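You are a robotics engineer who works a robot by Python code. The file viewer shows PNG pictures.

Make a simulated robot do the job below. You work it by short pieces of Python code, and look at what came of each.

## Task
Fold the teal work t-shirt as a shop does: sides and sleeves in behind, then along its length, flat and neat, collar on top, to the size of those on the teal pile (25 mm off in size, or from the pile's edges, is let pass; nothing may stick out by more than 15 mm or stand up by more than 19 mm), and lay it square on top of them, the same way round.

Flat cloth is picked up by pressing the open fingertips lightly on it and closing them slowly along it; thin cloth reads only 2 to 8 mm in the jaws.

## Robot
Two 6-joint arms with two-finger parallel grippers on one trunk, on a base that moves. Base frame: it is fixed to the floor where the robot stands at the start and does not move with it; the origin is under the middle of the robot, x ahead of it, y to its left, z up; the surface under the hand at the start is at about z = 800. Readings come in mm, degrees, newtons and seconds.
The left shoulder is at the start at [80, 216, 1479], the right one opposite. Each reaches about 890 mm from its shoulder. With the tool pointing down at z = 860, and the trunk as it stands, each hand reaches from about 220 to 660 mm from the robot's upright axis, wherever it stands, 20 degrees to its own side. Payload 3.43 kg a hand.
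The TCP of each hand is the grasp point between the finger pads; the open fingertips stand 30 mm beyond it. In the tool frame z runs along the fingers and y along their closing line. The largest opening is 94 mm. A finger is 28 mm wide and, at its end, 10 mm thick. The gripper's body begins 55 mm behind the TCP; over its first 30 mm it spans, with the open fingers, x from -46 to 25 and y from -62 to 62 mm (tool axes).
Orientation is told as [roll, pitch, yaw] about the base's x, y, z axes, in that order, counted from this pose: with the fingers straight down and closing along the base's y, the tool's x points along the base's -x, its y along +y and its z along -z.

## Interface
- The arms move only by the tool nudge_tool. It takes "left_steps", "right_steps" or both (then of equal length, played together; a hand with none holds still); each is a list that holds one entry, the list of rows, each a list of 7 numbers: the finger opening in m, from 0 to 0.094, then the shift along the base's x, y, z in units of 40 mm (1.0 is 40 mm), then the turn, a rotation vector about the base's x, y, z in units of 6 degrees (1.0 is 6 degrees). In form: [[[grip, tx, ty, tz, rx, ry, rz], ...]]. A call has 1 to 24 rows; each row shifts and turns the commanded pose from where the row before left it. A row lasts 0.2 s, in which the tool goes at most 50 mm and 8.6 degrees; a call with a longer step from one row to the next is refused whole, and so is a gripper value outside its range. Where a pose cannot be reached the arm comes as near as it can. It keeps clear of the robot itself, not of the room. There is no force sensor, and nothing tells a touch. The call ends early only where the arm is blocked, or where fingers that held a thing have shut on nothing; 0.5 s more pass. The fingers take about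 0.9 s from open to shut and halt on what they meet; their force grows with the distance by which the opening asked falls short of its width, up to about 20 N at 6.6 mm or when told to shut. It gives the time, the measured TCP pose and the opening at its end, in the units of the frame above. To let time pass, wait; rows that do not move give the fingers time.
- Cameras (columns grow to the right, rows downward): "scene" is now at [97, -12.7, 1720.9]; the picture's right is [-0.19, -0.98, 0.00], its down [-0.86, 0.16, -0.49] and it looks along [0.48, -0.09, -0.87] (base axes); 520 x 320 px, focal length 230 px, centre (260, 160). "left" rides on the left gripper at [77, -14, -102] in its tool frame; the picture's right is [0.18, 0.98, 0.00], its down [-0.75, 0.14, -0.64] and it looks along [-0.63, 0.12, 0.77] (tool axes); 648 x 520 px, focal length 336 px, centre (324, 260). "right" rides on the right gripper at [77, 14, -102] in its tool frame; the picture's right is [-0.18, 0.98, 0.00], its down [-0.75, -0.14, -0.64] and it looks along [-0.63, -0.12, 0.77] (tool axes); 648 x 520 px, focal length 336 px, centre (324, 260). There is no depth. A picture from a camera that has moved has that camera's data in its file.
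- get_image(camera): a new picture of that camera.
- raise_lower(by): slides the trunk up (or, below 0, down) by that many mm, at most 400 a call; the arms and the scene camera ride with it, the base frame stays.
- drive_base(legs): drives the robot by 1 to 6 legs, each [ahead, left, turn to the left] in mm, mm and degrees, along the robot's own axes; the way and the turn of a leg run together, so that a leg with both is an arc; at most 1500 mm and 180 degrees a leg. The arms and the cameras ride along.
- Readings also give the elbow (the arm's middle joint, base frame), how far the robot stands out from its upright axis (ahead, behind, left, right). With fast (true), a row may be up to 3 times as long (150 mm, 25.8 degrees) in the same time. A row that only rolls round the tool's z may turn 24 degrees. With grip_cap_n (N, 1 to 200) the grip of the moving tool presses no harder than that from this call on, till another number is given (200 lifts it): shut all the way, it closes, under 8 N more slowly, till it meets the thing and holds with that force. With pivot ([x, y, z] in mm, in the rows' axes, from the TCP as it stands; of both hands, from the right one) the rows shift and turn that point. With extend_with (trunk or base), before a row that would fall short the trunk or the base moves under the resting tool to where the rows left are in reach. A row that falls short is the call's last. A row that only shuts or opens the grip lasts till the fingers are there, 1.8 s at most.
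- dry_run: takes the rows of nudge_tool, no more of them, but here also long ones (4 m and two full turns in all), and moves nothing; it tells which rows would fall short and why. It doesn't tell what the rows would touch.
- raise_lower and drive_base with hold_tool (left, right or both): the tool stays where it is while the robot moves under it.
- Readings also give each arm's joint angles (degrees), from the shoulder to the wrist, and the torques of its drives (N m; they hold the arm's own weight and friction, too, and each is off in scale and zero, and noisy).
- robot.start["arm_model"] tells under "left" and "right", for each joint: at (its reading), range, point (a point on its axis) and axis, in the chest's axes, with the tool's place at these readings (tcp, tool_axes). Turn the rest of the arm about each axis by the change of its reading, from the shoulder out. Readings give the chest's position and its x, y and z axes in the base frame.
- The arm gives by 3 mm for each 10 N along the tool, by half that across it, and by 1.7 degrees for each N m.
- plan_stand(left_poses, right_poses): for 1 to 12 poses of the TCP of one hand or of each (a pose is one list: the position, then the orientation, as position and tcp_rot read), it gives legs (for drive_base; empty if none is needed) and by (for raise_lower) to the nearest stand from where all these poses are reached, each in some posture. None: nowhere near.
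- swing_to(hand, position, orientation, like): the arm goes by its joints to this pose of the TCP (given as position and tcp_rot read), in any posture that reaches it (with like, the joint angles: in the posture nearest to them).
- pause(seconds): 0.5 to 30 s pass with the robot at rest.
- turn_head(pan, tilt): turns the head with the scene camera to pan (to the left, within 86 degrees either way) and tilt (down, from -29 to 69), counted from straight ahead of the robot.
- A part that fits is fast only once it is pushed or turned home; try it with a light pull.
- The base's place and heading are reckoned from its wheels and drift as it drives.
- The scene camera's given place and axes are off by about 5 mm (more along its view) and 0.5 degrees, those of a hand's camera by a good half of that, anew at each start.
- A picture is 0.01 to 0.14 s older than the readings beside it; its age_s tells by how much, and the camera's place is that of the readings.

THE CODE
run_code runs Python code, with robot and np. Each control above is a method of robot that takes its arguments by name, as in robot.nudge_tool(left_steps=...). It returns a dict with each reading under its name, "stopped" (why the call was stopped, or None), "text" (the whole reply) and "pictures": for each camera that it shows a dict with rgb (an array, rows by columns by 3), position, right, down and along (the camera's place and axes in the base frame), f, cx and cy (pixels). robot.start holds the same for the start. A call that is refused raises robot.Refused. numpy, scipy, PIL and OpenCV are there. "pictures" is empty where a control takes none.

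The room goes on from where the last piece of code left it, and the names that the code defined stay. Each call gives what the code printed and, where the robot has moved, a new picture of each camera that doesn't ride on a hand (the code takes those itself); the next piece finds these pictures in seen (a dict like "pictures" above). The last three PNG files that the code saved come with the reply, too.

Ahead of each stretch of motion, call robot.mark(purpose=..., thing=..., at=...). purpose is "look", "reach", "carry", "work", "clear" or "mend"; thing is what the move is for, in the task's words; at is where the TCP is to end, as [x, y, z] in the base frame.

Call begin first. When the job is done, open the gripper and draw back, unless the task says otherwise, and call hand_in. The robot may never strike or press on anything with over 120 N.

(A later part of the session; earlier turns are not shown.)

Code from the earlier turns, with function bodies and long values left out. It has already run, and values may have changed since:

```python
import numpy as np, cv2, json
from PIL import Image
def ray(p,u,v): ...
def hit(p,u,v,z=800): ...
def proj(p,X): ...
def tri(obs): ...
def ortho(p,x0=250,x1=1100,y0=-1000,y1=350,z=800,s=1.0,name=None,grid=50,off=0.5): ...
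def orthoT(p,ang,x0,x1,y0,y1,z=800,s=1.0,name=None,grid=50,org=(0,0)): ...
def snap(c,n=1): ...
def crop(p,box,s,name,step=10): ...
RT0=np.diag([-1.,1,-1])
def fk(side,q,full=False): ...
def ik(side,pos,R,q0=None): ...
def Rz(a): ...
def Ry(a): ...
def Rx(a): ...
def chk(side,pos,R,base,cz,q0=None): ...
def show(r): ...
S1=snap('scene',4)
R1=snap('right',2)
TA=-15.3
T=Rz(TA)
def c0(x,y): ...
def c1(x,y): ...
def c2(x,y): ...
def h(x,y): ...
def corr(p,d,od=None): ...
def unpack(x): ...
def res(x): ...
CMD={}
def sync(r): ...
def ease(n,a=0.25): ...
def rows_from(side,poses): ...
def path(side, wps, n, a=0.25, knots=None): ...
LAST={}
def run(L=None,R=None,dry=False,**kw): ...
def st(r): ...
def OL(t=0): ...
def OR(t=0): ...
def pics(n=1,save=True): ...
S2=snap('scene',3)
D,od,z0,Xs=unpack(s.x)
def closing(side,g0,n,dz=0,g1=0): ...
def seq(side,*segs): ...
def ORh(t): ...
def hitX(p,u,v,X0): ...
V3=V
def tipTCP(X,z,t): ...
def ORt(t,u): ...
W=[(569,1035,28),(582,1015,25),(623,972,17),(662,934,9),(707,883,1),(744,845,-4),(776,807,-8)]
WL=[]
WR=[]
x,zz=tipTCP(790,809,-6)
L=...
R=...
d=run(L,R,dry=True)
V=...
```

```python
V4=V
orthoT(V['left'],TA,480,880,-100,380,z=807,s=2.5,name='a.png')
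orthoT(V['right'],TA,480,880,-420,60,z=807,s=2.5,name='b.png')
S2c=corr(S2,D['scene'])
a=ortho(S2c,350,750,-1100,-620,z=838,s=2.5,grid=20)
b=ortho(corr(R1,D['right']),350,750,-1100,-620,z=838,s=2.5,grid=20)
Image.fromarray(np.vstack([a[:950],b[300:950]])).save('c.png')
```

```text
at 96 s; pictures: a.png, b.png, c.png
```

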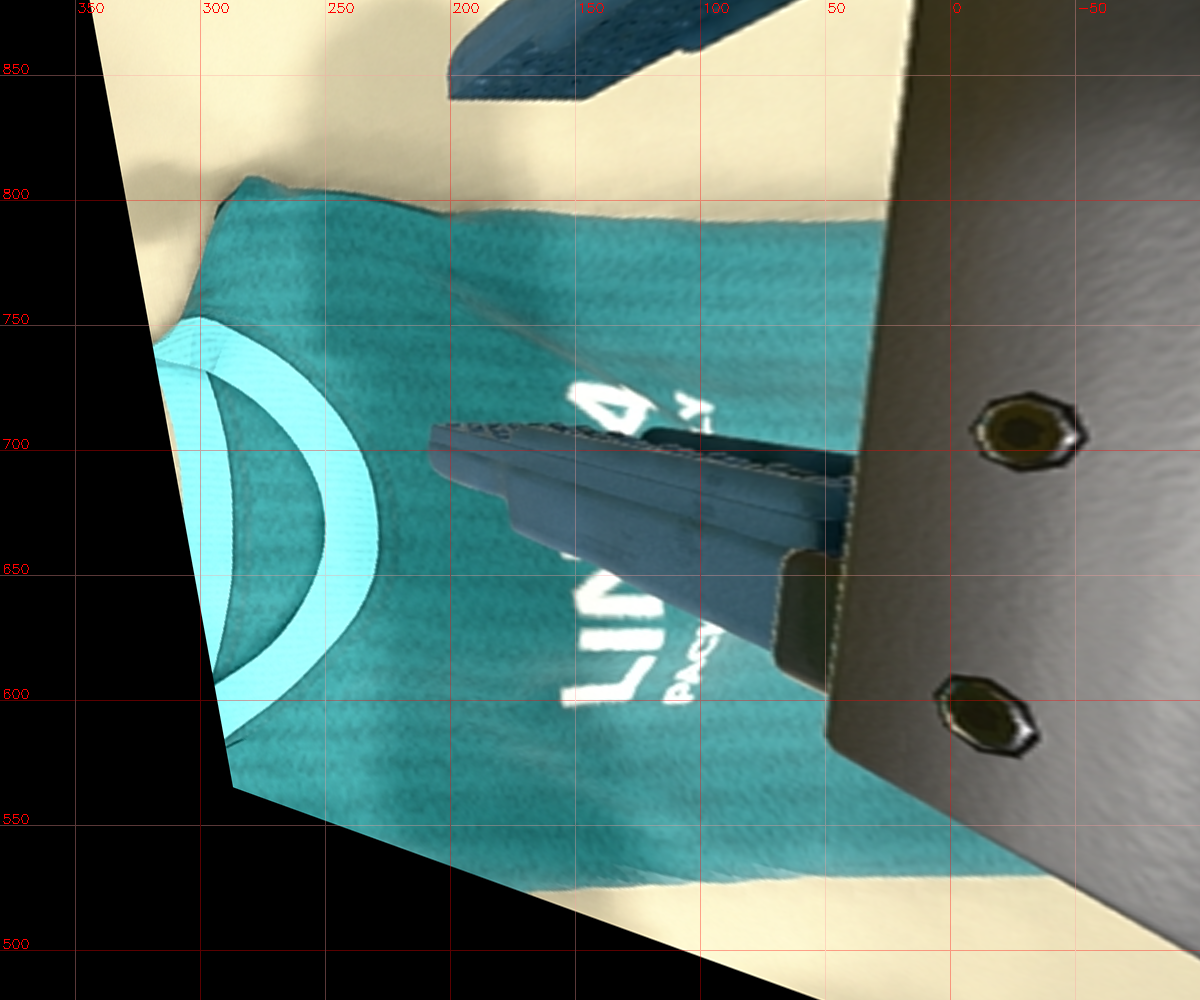

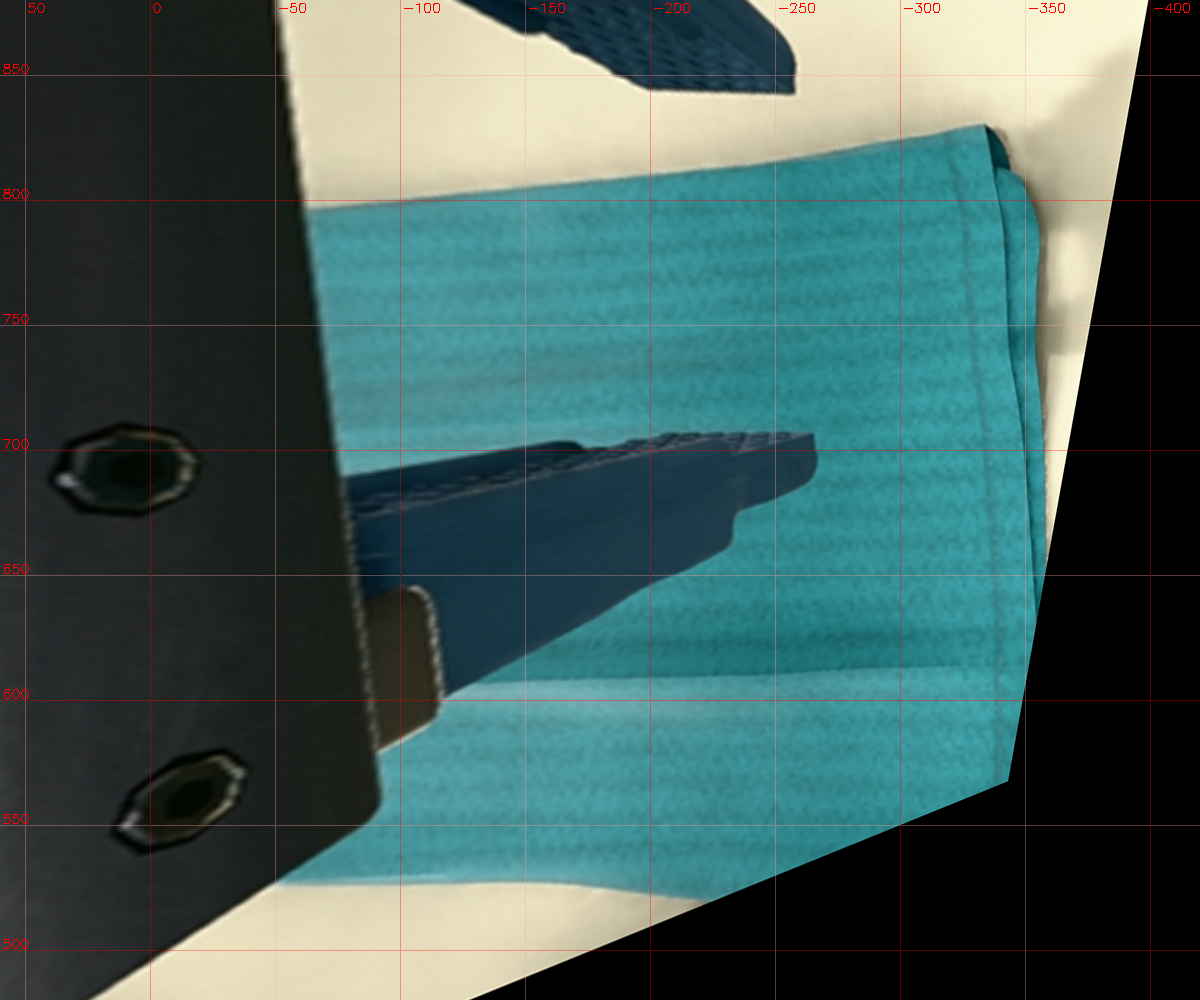

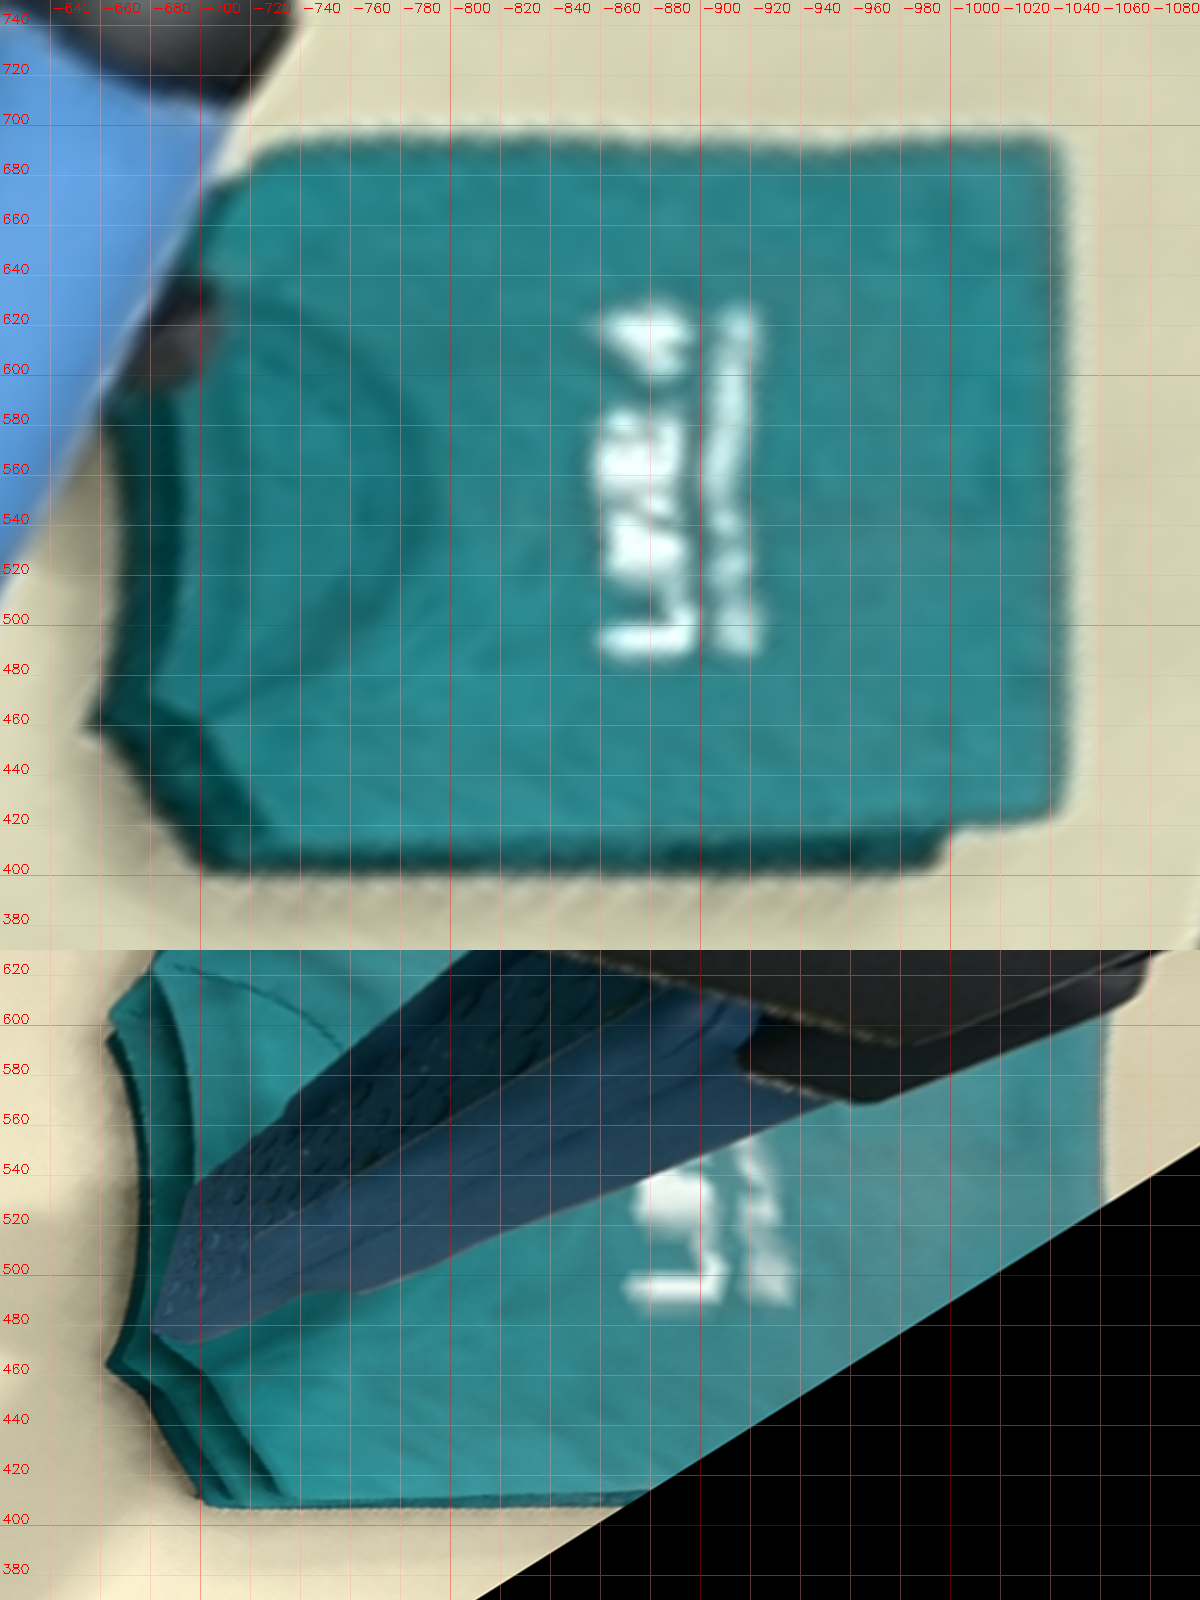

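```python
crop(V3['scene'],(330,150,500,260),8,'a.png')
crop(S1,(330,150,500,260),8,'b.png')
crop(V3['left'],(0,200,170,380),6,'c.png',20)
```

```text
at 96 s; pictures: a.png, b.png, c.png
```

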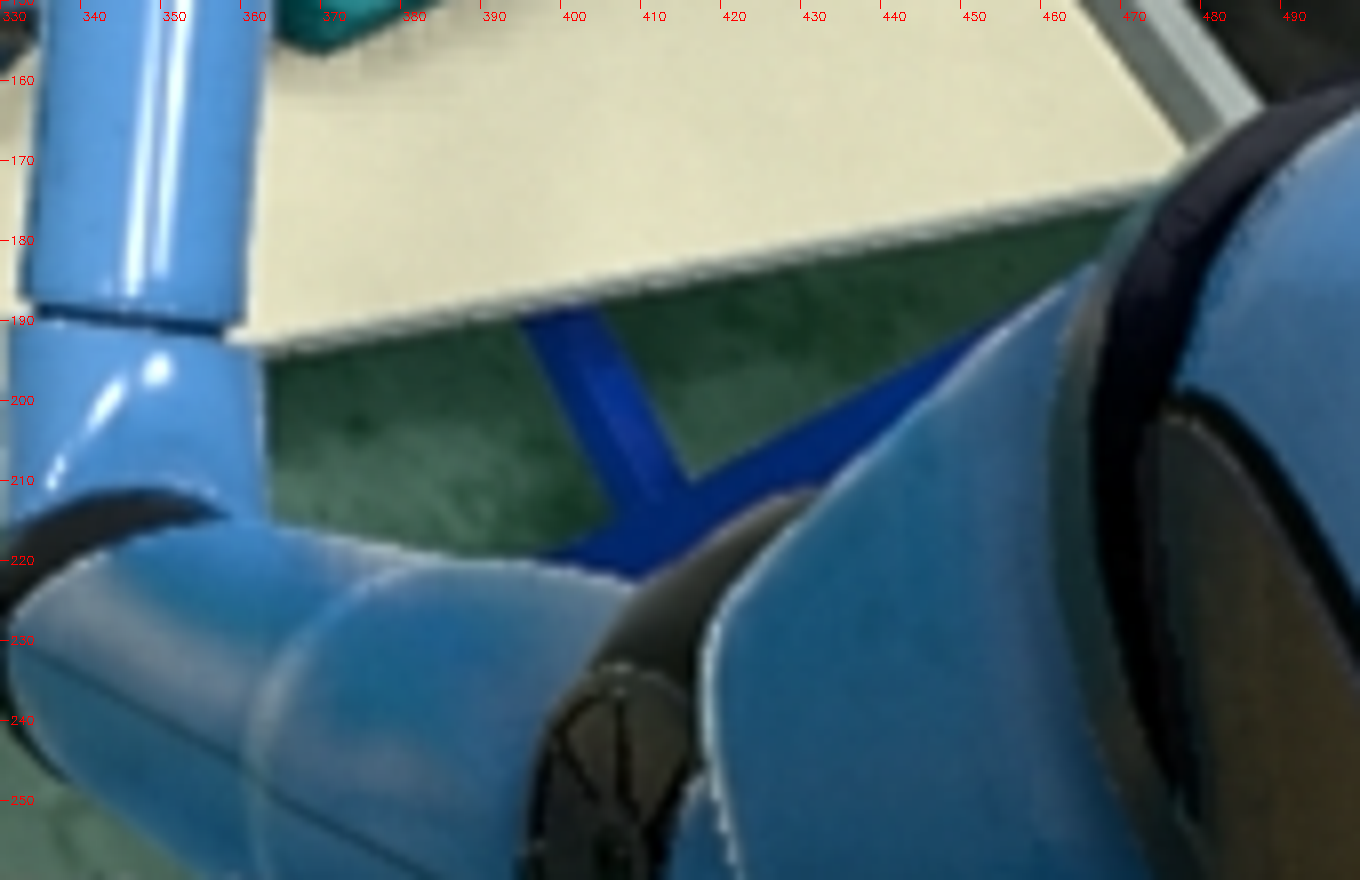

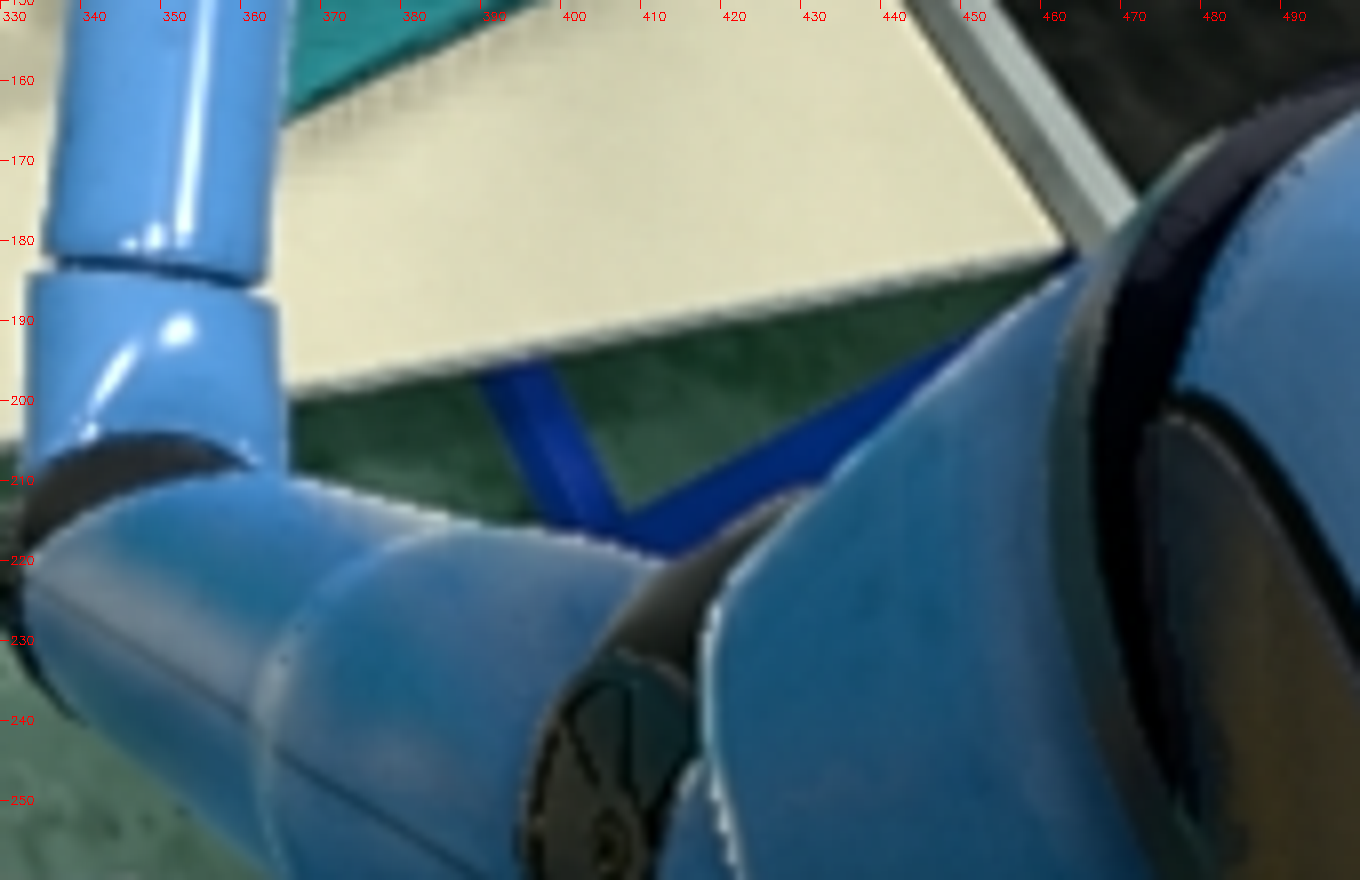

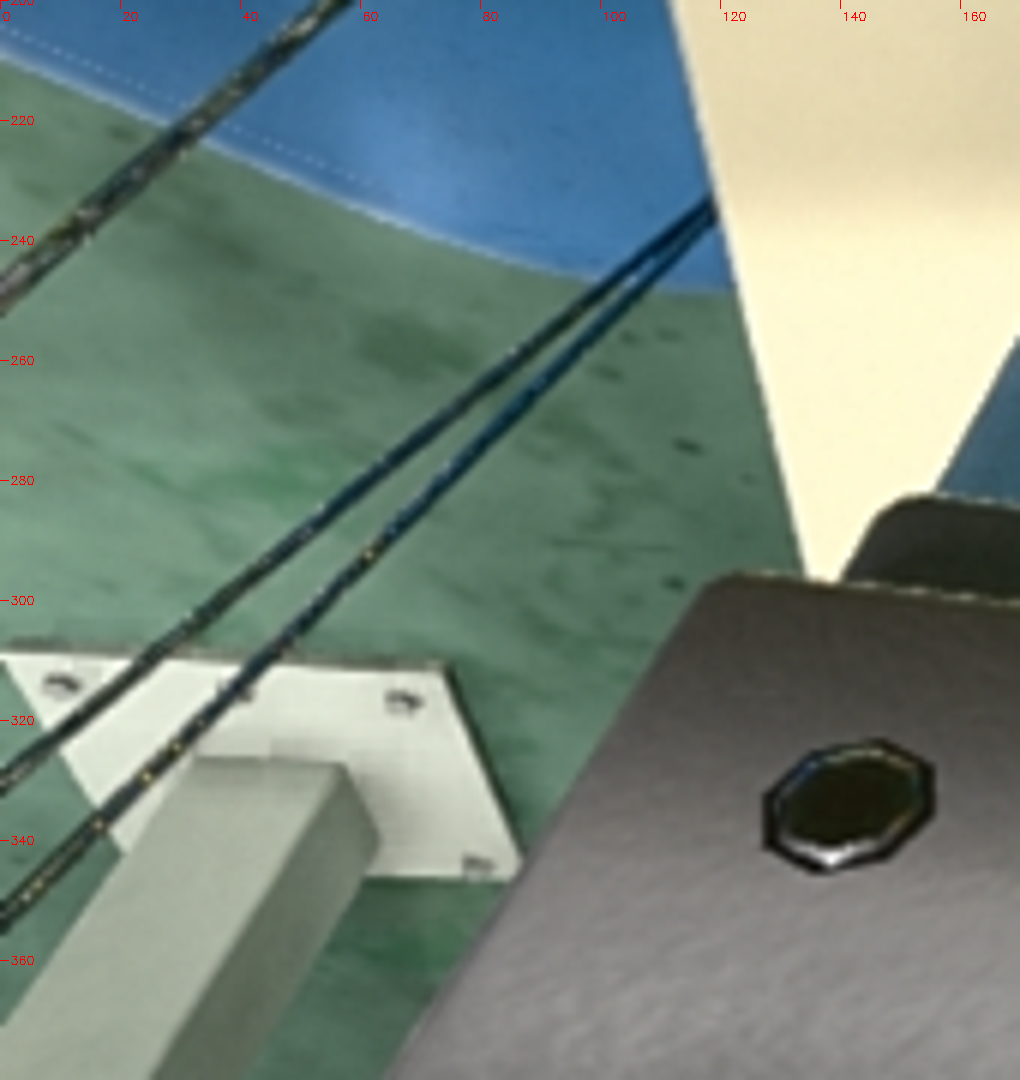

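```python
for uv in [(73,310),(87,346),(0,309),(57,327),(33,326),(63,340)]: print('plate',uv,T.T@hit(V3['left'],*uv,5))
S1c=corr(S1,D['scene'])
print('leg',[ (T.T@tri([(V3['scene'],330+693/8,150+483/8),(S1c,330+625/8,150+513/8)])[0])])
for z in (0,100,200,300): print(z,T.T@hit(V3['scene'],330+693/8,150+483/8,z),T.T@hit(V3['scene'],330+615/8,150+520/8,z),T.T@hit(V3['scene'],330+540/8,150+553/8,z))
for z in (500,600,700):print(z,T.T@hit(V3['scene'],330+980/8,150+325/8,z))
for uv in [(0,210),(60,234),(120,248)]:
    print('rim',[T.T@hit(V3['left'],*uv,z) for z in (150,250)])
S5=V4['scene'];crop(S5,(330,160,520,320),7,'a.png')
```

```text
plate (73, 310) [-185.6 -900.5    5. ]
plate (87, 346) [ -191.9 -1158.3     5. ]
plate (0, 309) [-457.5 -917.2    5. ]
plate (57, 327) [ -279.2 -1022.      5. ]
plate (33, 326) [ -371.6 -1021.8     5. ]
plate (63, 340) [ -281.2 -1117.1     5. ]
leg [array([  447.3, -1084.3,   232.7])]
0 [  488.1 -1255.3     0. ] [  469.8 -1169.1     0. ] [  454.7 -1089.      0. ]
100 [  469.8 -1181.9   100. ] [  452.6 -1101.    100. ] [  438.5 -1025.7   100. ]
200 [  451.5 -1108.5   200. ] [  435.5 -1032.9   200. ] [ 422.2 -962.5  200. ]
300 [  433.2 -1035.1   300. ] [ 418.3 -964.8  300. ] [ 406.  -899.3  300. ]
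500 [  459.5 -1128.4   500. ]
600 [  435.7 -1033.9   600. ]
700 [ 411.9 -939.5  700. ]
rim [array([-156.9, -304.4,  150. ]), array([ -75.3, -229.8,  250. ])]
rim [array([ -26.1, -372.3,  150. ]), array([  40.6, -289.9,  250. ])]
rim [array([ 132.4, -408. ,  150. ]), array([ 181.3, -321.6,  250. ])]
at 96 s; pictures: a.png
```

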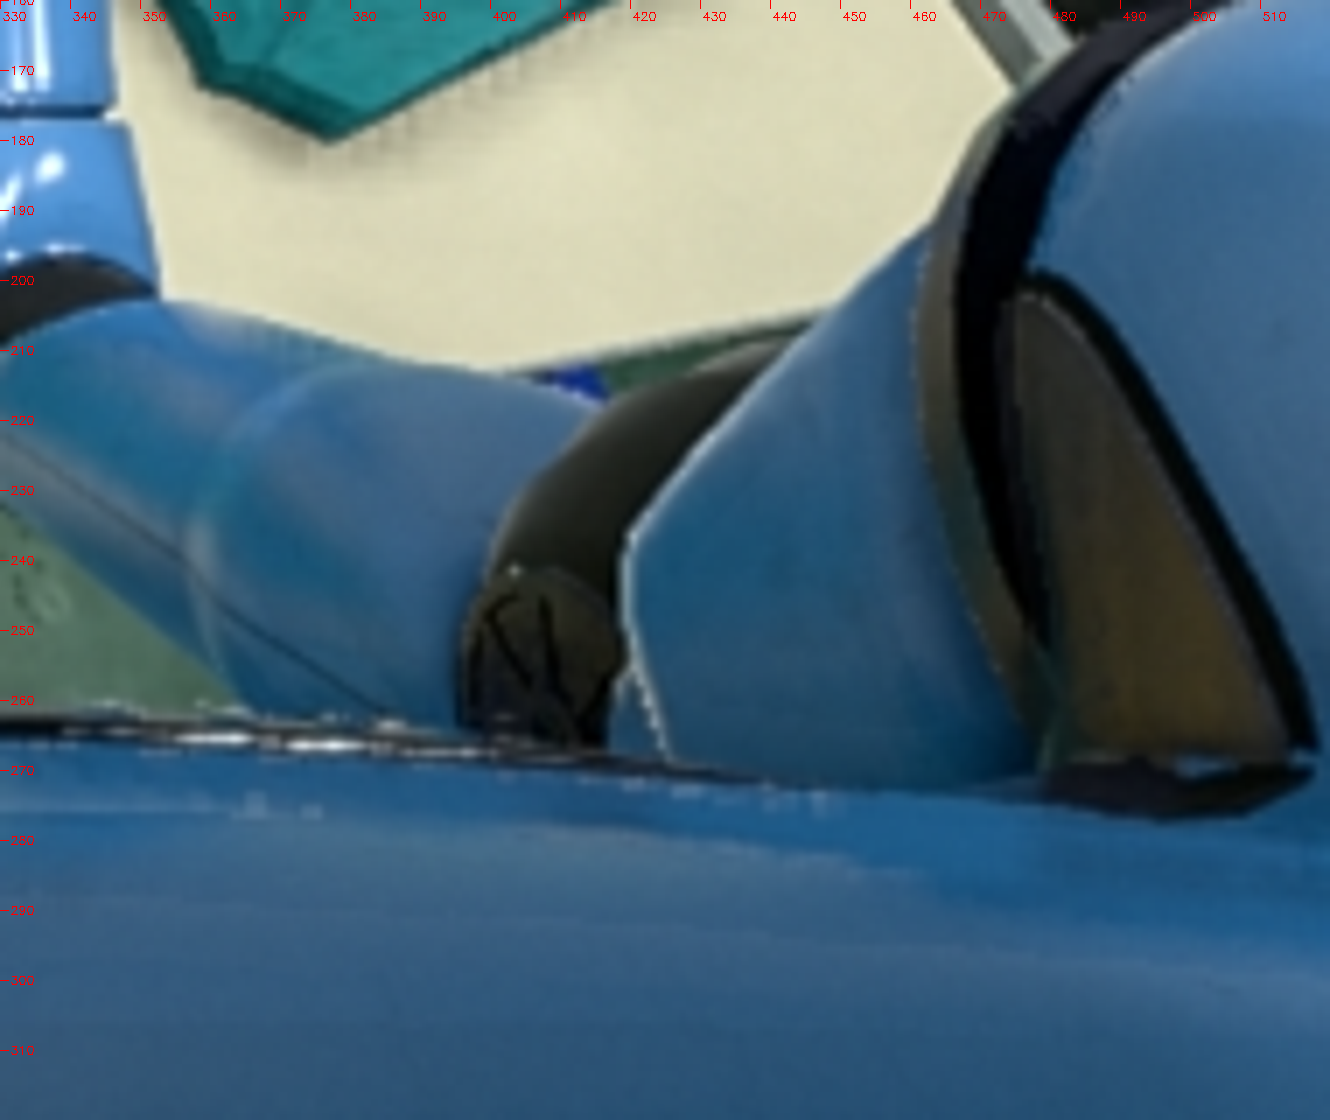

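```python
def OM(t,u=0,a=0): return Rz(a)@Rx(u)@Ry(-t)@RT0   # t: fingers away from robot, u: fingers toward collar, a: turn about z
def segd(a,b,c,d):
    s=np.linspace(0,1,25)[:,None];A=a+(b-a)*s;C=c+(d-c)*s
    return np.linalg.norm(A[:,None]-C[None],axis=2).min()
def both(pl,Rl,pr,Rr,base,cz,tag=''):
    ql,el,_,_=chk('left',pl,Rl,base,cz);qr,er,_,_=chk('right',pr,Rr,base,cz)
    tl,_,a=fk('left',ql,True);tr,_,b=fk('right',qr,True)
    A=[a[1],a[3],a[5],tl];B=[b[1],b[3],b[5],tr]
    dm=min(segd(A[i],A[i+1],B[j],B[j+1]) for i in range(3) for j in range(3))
    print(tag,'L',ql.round(),round(el,1),'R',qr.round(),round(er,1),'gap',round(dm))
def pair(c,z,a,half=127):
    e=Rz(a)@np.array([1.,0,0]);c=np.array([c[0],c[1],z]);return c+half*e,c-half*e
for A_ in [(130,31,-30),(130,0,-30),(150,10,-20),(110,0,-35)]:
    print(A_)
    pl,pr=pair((661,-42),835,0);both(pl,OM(-8),pr,OM(10),A_,1395,'pinch')
    pl,pr=pair((661,-42),1040,0);both(pl,OM(2),pr,OM(14,5),A_,1395,'mid')
    pl,pr=pair((661,-42),1150,0);both(pl,OM(2),pr,OM(14,5),A_,1505,'top')
    pl,pr=pair((650,-260),1010,15);both(pl,OM(5,0,15),pr,OM(10,5,15),A_,1505,'D1')
for B_ in [(280,-650,-30),(300,-640,-35),(260,-660,-30)]:
    print(B_)
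    for cz in (1390,1350):
        pl,pr=pair((759,-643),1010,15);both(pl,OM(5,0,15),pr,OM(10,5,15),B_,cz,'D2 start')
        pl,pr=pair((813,-836),885,15);both(pl,OM(0,25,15),pr,OM(10,25,15),B_,cz,'end')
```

```text
(130, 31, -30)
pinch L [  7.  37.   0.  43.   3. -87.  23.] 0.0 R [-51.  13.   0.  82.  -4. -85.  21.] 0.0 gap 152
mid L [   5.   32.    0.   88.   -1. -115.   24.] 15.9 R [ -49.   18.    0.  112.    0. -115.   20.] 0.3 gap 119
top L [   5.   32.    0.   88.   -1. -115.   24.] 15.9 R [ -49.   18.    0.  112.    0. -115.   20.] 0.3 gap 119
D1 L [-12.  49.   0.  32.  -4. -79.  58.] 0.0 R [ -13.   12.    0.   95.   10. -100.  -29.] 0.0 gap 241
(130, 0, -30)
pinch L [ 10.  34.   0.  49.   3. -90.  20.] 0.0 R [-54.  15.   0.  79.  -4. -84.  24.] 0.0 gap 133
mid L [   8.   30.    0.   91.   -1. -115.   21.] 20.9 R [ -53.   20.    0.  109.   -1. -114.   23.] 0.0 gap 104
top L [   8.   30.    0.   91.   -1. -115.   21.] 20.9 R [ -53.   20.    0.  109.   -1. -114.   23.] 0.0 gap 104
D1 L [-10.  42.   0.  46.  -4. -85.  55.] 0.0 R [ -17.   10.    0.   96.    9. -100.  -25.] 0.0 gap 233
(150, 10, -20)
pinch L [ -4.  41.   0.  37.   3. -85.  23.] 0.0 R [-47.   5.   0.  91.  -5. -88.  27.] 0.0 gap 161
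mid L [  -5.   34.    0.   85.   -1. -115.   25.] 11.1 R [ -46.   11.    0.  121.   -2. -115.   25.] 9.5 gap 124
top L [  -5.   34.    0.   85.   -1. -115.   25.] 11.1 R [ -46.   11.    0.  121.   -2. -115.   25.] 9.5 gap 124
D1 L [-22.  57.   0.  16.  -4. -71.  59.] 0.0 R [  -4.    2.    0.  107.   10. -103.  -28.] 0.0 gap 245
(110, 0, -35)
pinch L [ 17.  35.   0.  48.   3. -90.  18.] 0.0 R [-57.  21.   0.  70.  -4. -81.  22.] 0.0 gap 127
mid L [  15.   30.    0.   91.   -1. -115.   19.] 20.1 R [ -56.   25.    0.  102.   -0. -111.   21.] 0.0 gap 96
top L [  15.   30.    0.   91.   -1. -115.   19.] 20.1 R [ -56.   25.    0.  102.   -0. -111.   21.] 0.0 gap 96
D1 L [ -3.  41.   0.  48.  -4. -86.  54.] 0.0 R [-23.  17.   0.  88.   9. -98. -25.] 0.0 gap 229
(280, -650, -30)
D2 start L [  15.   14.    0.  110.   -3. -115.   29.] 23.3 R [ -56.   14.    0.  112.    3. -115.   13.] 3.9 gap 131
end L [ -7.  57.   0.  12. -15. -87.  55.] 16.5 R [ -19.   14.    0.   86.   27. -101.  -19.] 0.0 gap 243
D2 start L [  15.   15.    0.  115.   -3. -115.   28.] 44.7 R [ -55.   15.    0.  117.    4. -115.   13.] 25.1 gap 127
end L [ -7.  60.   0.  12. -15. -92.  54.] 4.5 R [ -19.   15.    0.   92.   28. -107.  -15.] 0.0 gap 240
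(300, -640, -35)
D2 start L [  19.    9.    0.  117.   -3. -115.   29.] 28.9 R [ -59.   13.    0.  114.    4. -115.   11.] 5.4 gap 132
end L [ -4.  52.   0.  22. -14. -94.  55.] 0.0 R [ -22.   15.    0.   85.   27. -101.  -20.] 0.0 gap 242
D2 start L [  19.    9.    0.  123.   -3. -115.   29.] 50.2 R [ -59.   14.    0.  119.    4. -115.   11.] 26.6 gap 128
end L [  -4.   46.    0.   40.  -15. -107.   52.] 0.0 R [ -22.   16.    0.   91.   28. -107.  -17.] 0.0 gap 228
(260, -660, -30)
D2 start L [  17.   17.    0.  106.   -3. -115.   27.] 19.3 R [ -56.   18.    0.  108.    3. -115.   13.] 0.0 gap 124
end L [ -6.  57.   0.  12. -15. -85.  53.] 22.9 R [-21.  17.   0.  82.  27. -99. -18.] 0.0 gap 238
D2 start L [  17.   18.    0.  111.   -3. -115.   27.] 40.8 R [ -56.   18.    0.  112.    4. -115.   13.] 20.3 gap 120
end L [ -6.  61.   0.  12. -16. -91.  53.] 11.0 R [ -21.   18.    0.   88.   28. -105.  -15.] 0.0 gap 235
at 96 s; pictures: none, as the robot has not moved
```

```python
def basepose(r):
    x,y,h_=r['robot x, y, heading'];p=T.T@np.array([x,y,0]);return np.array([p[0],p[1],h_-TA])
def leg_to(cur,tgt):
    dth=tgt[2]-cur[2];d=Rz(-(cur[2]+dth/2))@np.array([tgt[0]-cur[0],tgt[1]-cur[1],0])
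    k=np.sinc(np.radians(dth/2)/np.pi);return [float(d[0]/k),float(d[1]/k),float(dth)]
robot.mark(purpose='reach',thing='teal work t-shirt, both edges at mid-length',at=list(T@np.array([788,-42,836.])))
cur=basepose(LAST['r']);print(cur)
r=robot.drive_base(legs=[leg_to(cur,(125,30,-25))]);print(r['stopped'],basepose(r))
sync(r);CMD['left'][2]=CMD['right'][2]=64;st(r)
L=path('left',[((788,-42,880),OM(-8),70)],16);R=path('right',[((534,-42,880),OM(10),70)],16)
d=run(L,R,dry=True)
if 'every row' in d['text']:
    r=run(L,R)
    V=pics(2)
    orthoT(V['scene'],TA,380,1100,-500,450,z=807,s=1.5,name='o1.png')
```

```text
[190.2 -41.2   0. ]
None [128.6  31.7 -25.3]
left [747.4  61.8 960.5] err [0. 0. 0.] rot err [0. 0. 0.] open 63.3 tq [-0.84, 11.51, -1.01, 4.8, -0.04, 0.05, -0.09]
right [ 501.7 -456.9  960.5] err [0. 0. 0.] rot err [0. 0. 0.] open 63.7 tq [0.24, 14.82, 0.37, 7.43, 0.09, 0.02, 0.01]
t 97.5 chest [ 125.9   31.  1413. ]
every row is in reach
Traceback (most recent call last):
  File "code42", line 14, in <module>
    r=run(L,R)
  File "code9", line 32, in run
    r=robot.nudge_tool(**a,**kw);LAST['r']=r
Refused: row 5 steps farther than a row can; nothing moved
at 97 s; pictures: scene
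```

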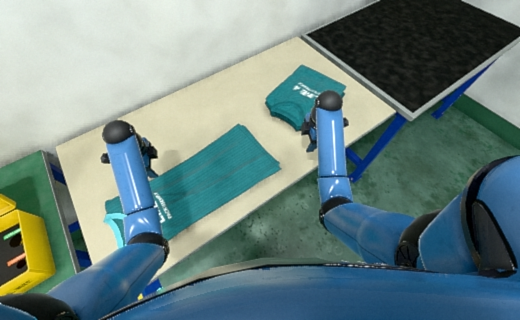

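```python
S6=corr(snap('scene',3),D['scene']);crop(S6,(330,80,480,220),8,'a.png')
L=path('left',[((788,-42,880),OM(-8),70)],19,0.2);R=path('right',[((534,-42,880),OM(10),70)],19,0.2)
r=run(L,R)
V=pics(2)
```

```text
left [787.6 -40.8 880.2] err [-0.4  1.2  0.2] rot err [ 0.2 -0.1 -0.1] open 69.3 tq [-1.36, 16.03, -1.0, 4.25, 0.0, -0.25, -0.03]
right [532.4 -41.4 880.2] err [-1.6  0.6  0.2] rot err [-0.3  0.1 -0.1] open 69.7 tq [0.76, 12.14, 0.34, 8.04, 0.03, 0.27, -0.03]
t 102.3 chest [ 124.7   32.3 1413. ]
at 102 s; pictures: scene, a.png, l.png, r.png
```

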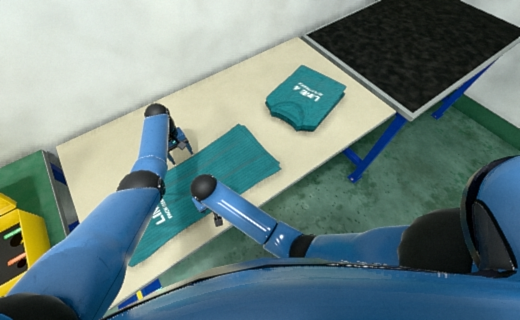

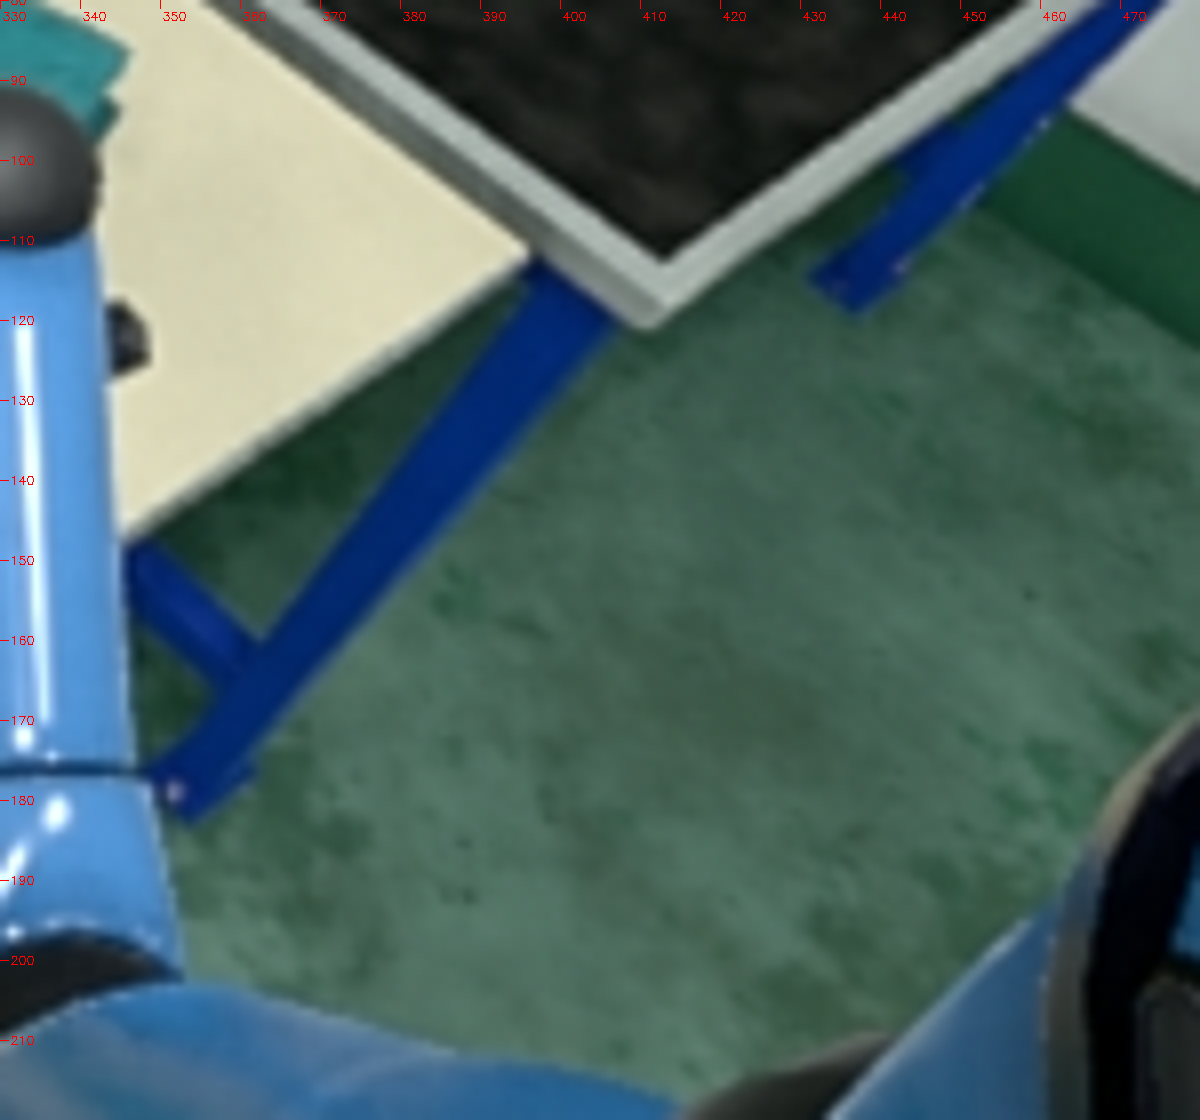

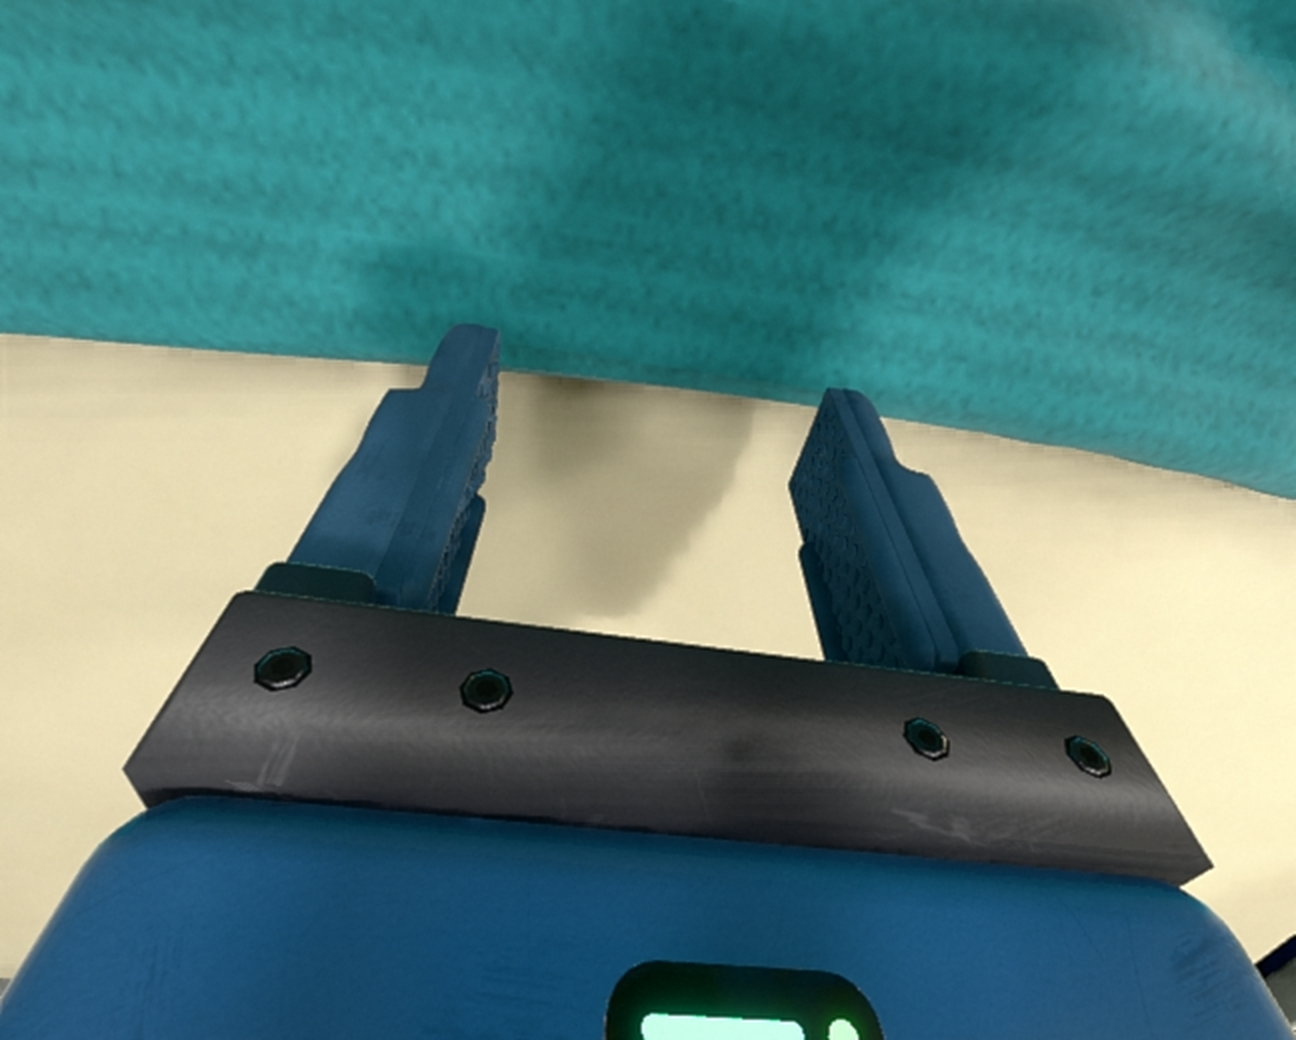

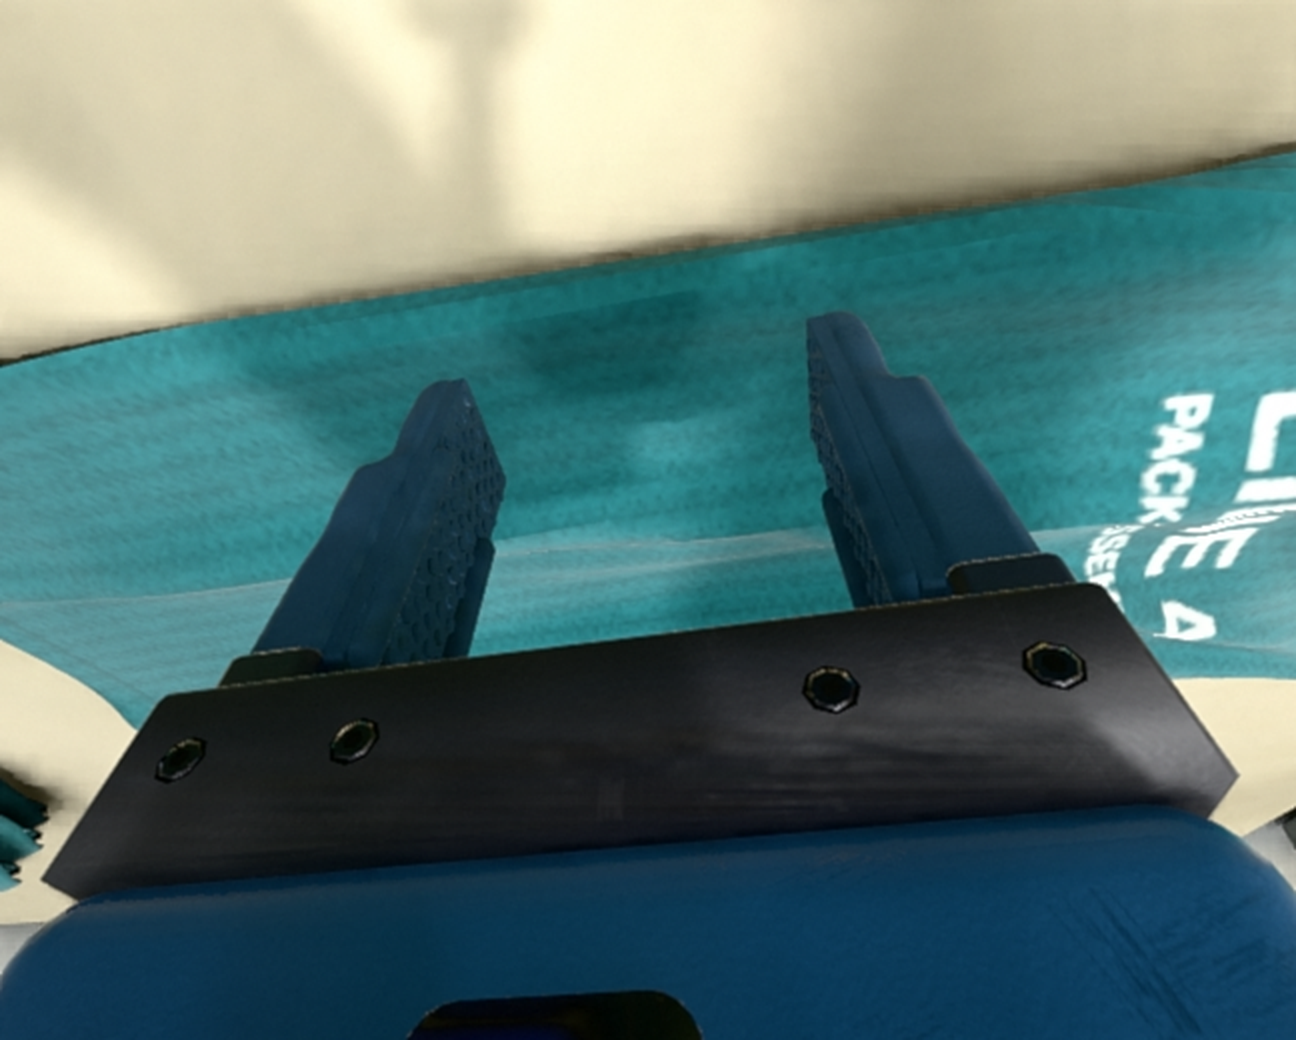

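```python
orthoT(V['right'],TA,480,820,-250,200,z=806,s=3,name='a.png',grid=20)
orthoT(V['left'],TA,700,860,-200,130,z=808,s=3,name='b.png',grid=20)
print('foot',T.T@hit(S6,330+185/8,80+825/8,0),T.T@hit(S6,330+145/8,80+775/8,0))
orthoT(V['scene'],TA,380,1100,-1050,400,z=807,s=1.05,name='o1.png')
```

```text
foot [  383.5 -1039.8     0. ] [  444.4 -1048.5     0. ]
at 102 s; pictures: a.png, b.png, o1.png
```

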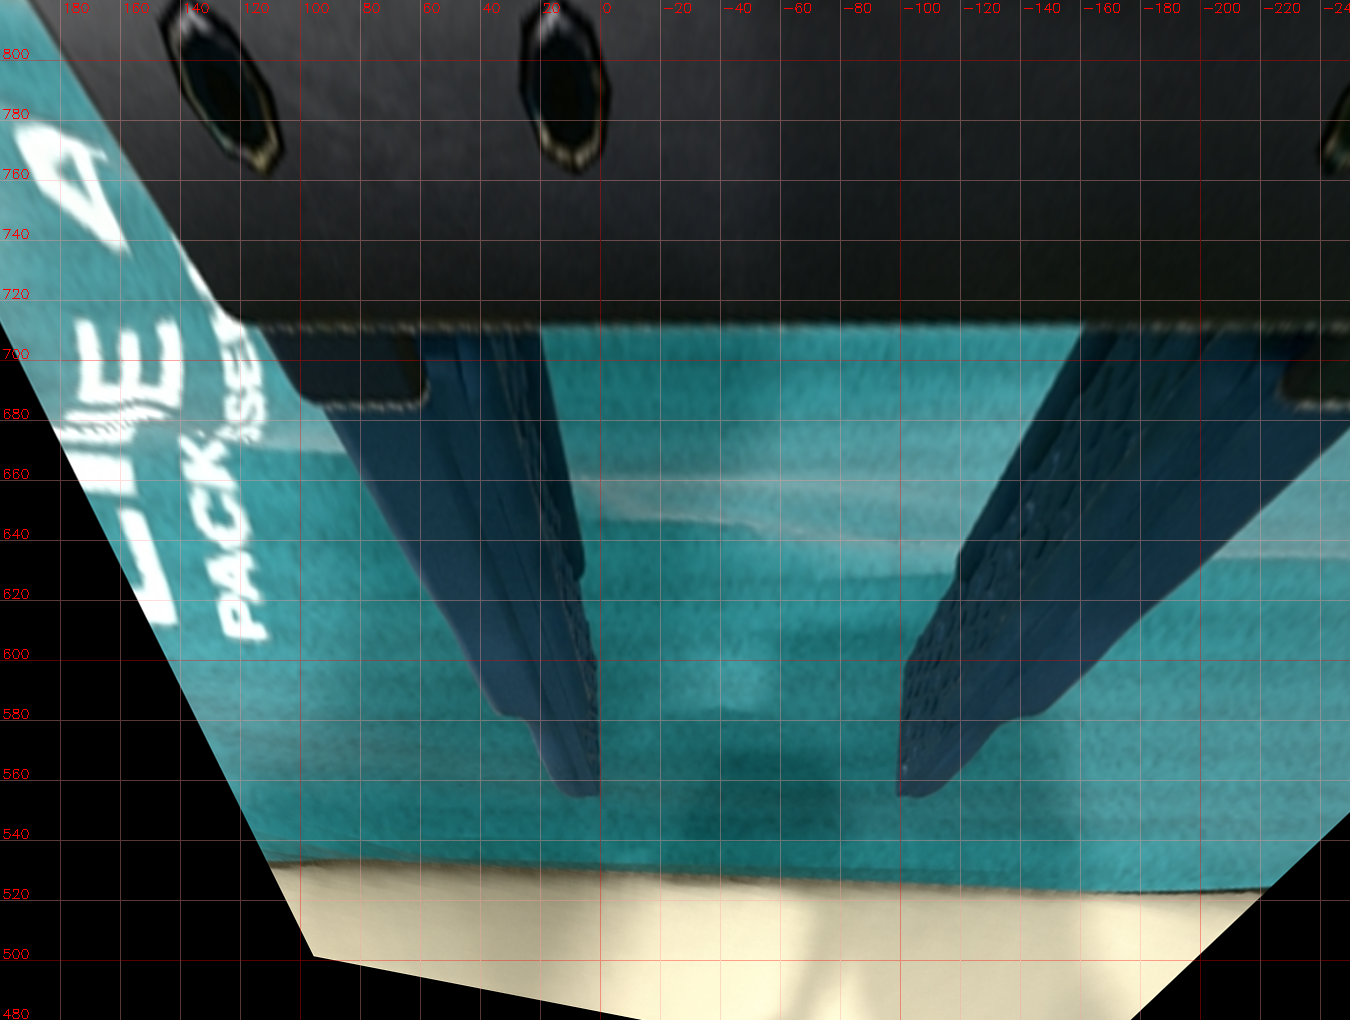

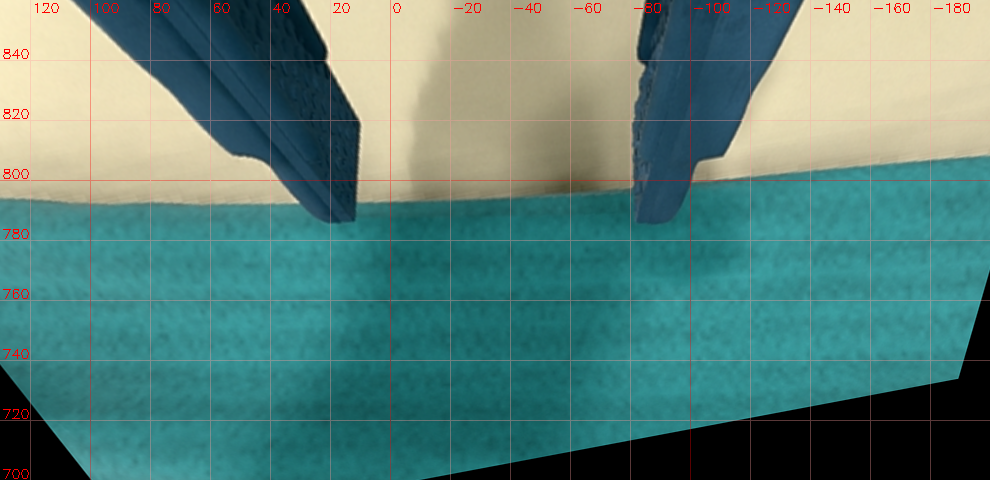

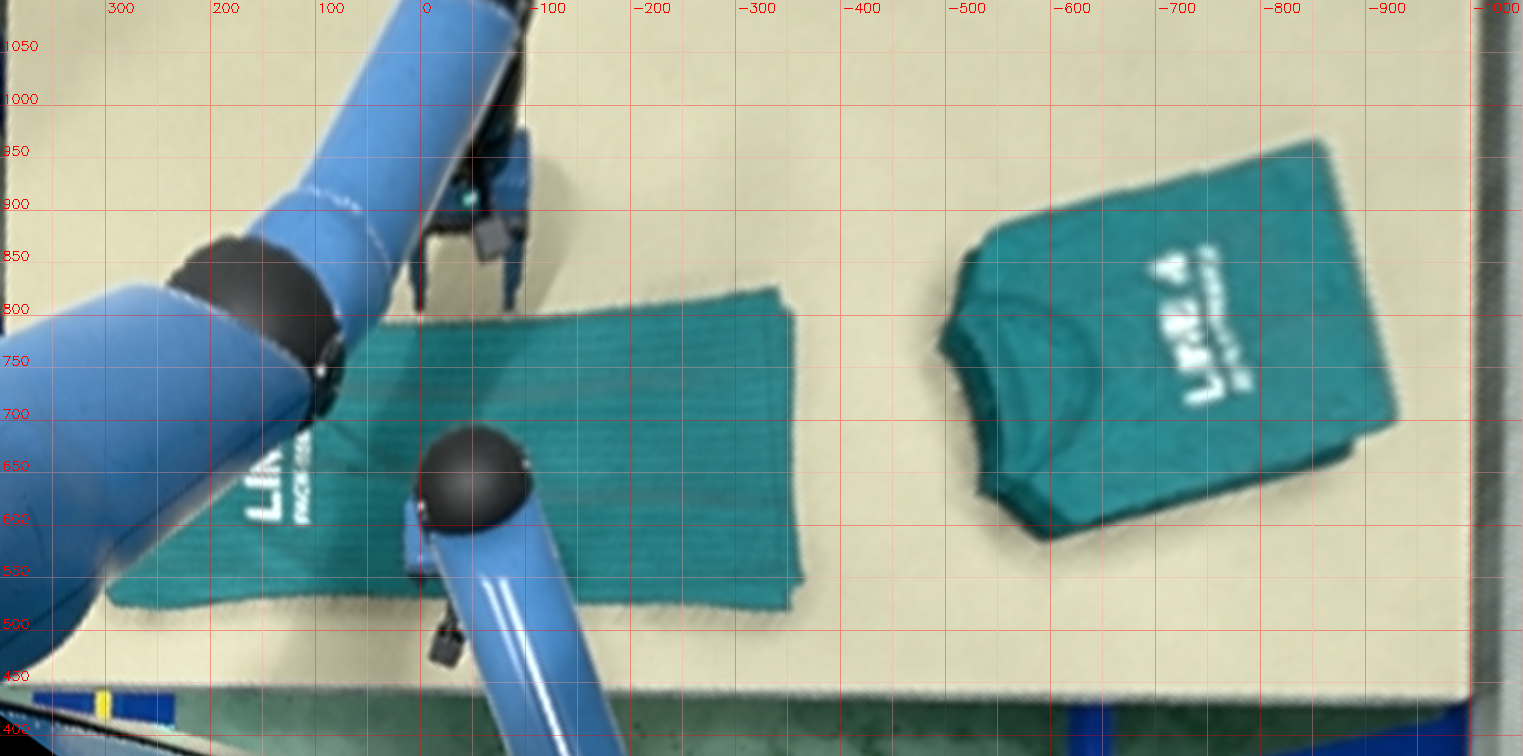

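```python
r=run(path('left',[((788,-42.5,833),OM(-8),70)],6),path('right',[((534,-42,833),OM(10),70)],6))
V=pics(2)
```

```text
left [786.7 -41.3 841.5] err [-1.3  1.2  8.5] rot err [ 0.2 -0.1 -0.1] open 69.3 tq [-1.47, 16.6, -1.08, 4.14, -0.13, -0.38, 0.01]
right [532.8 -41.1 836.1] err [-1.2  0.9  3.1] rot err [-0.3  0.1 -0.1] open 69.7 tq [0.6, 11.91, 0.41, 7.94, 0.04, 0.16, -0.01]
t 103.7 chest [ 124.8   32.1 1413.3]
at 104 s; pictures: scene, l.png, r.png
```

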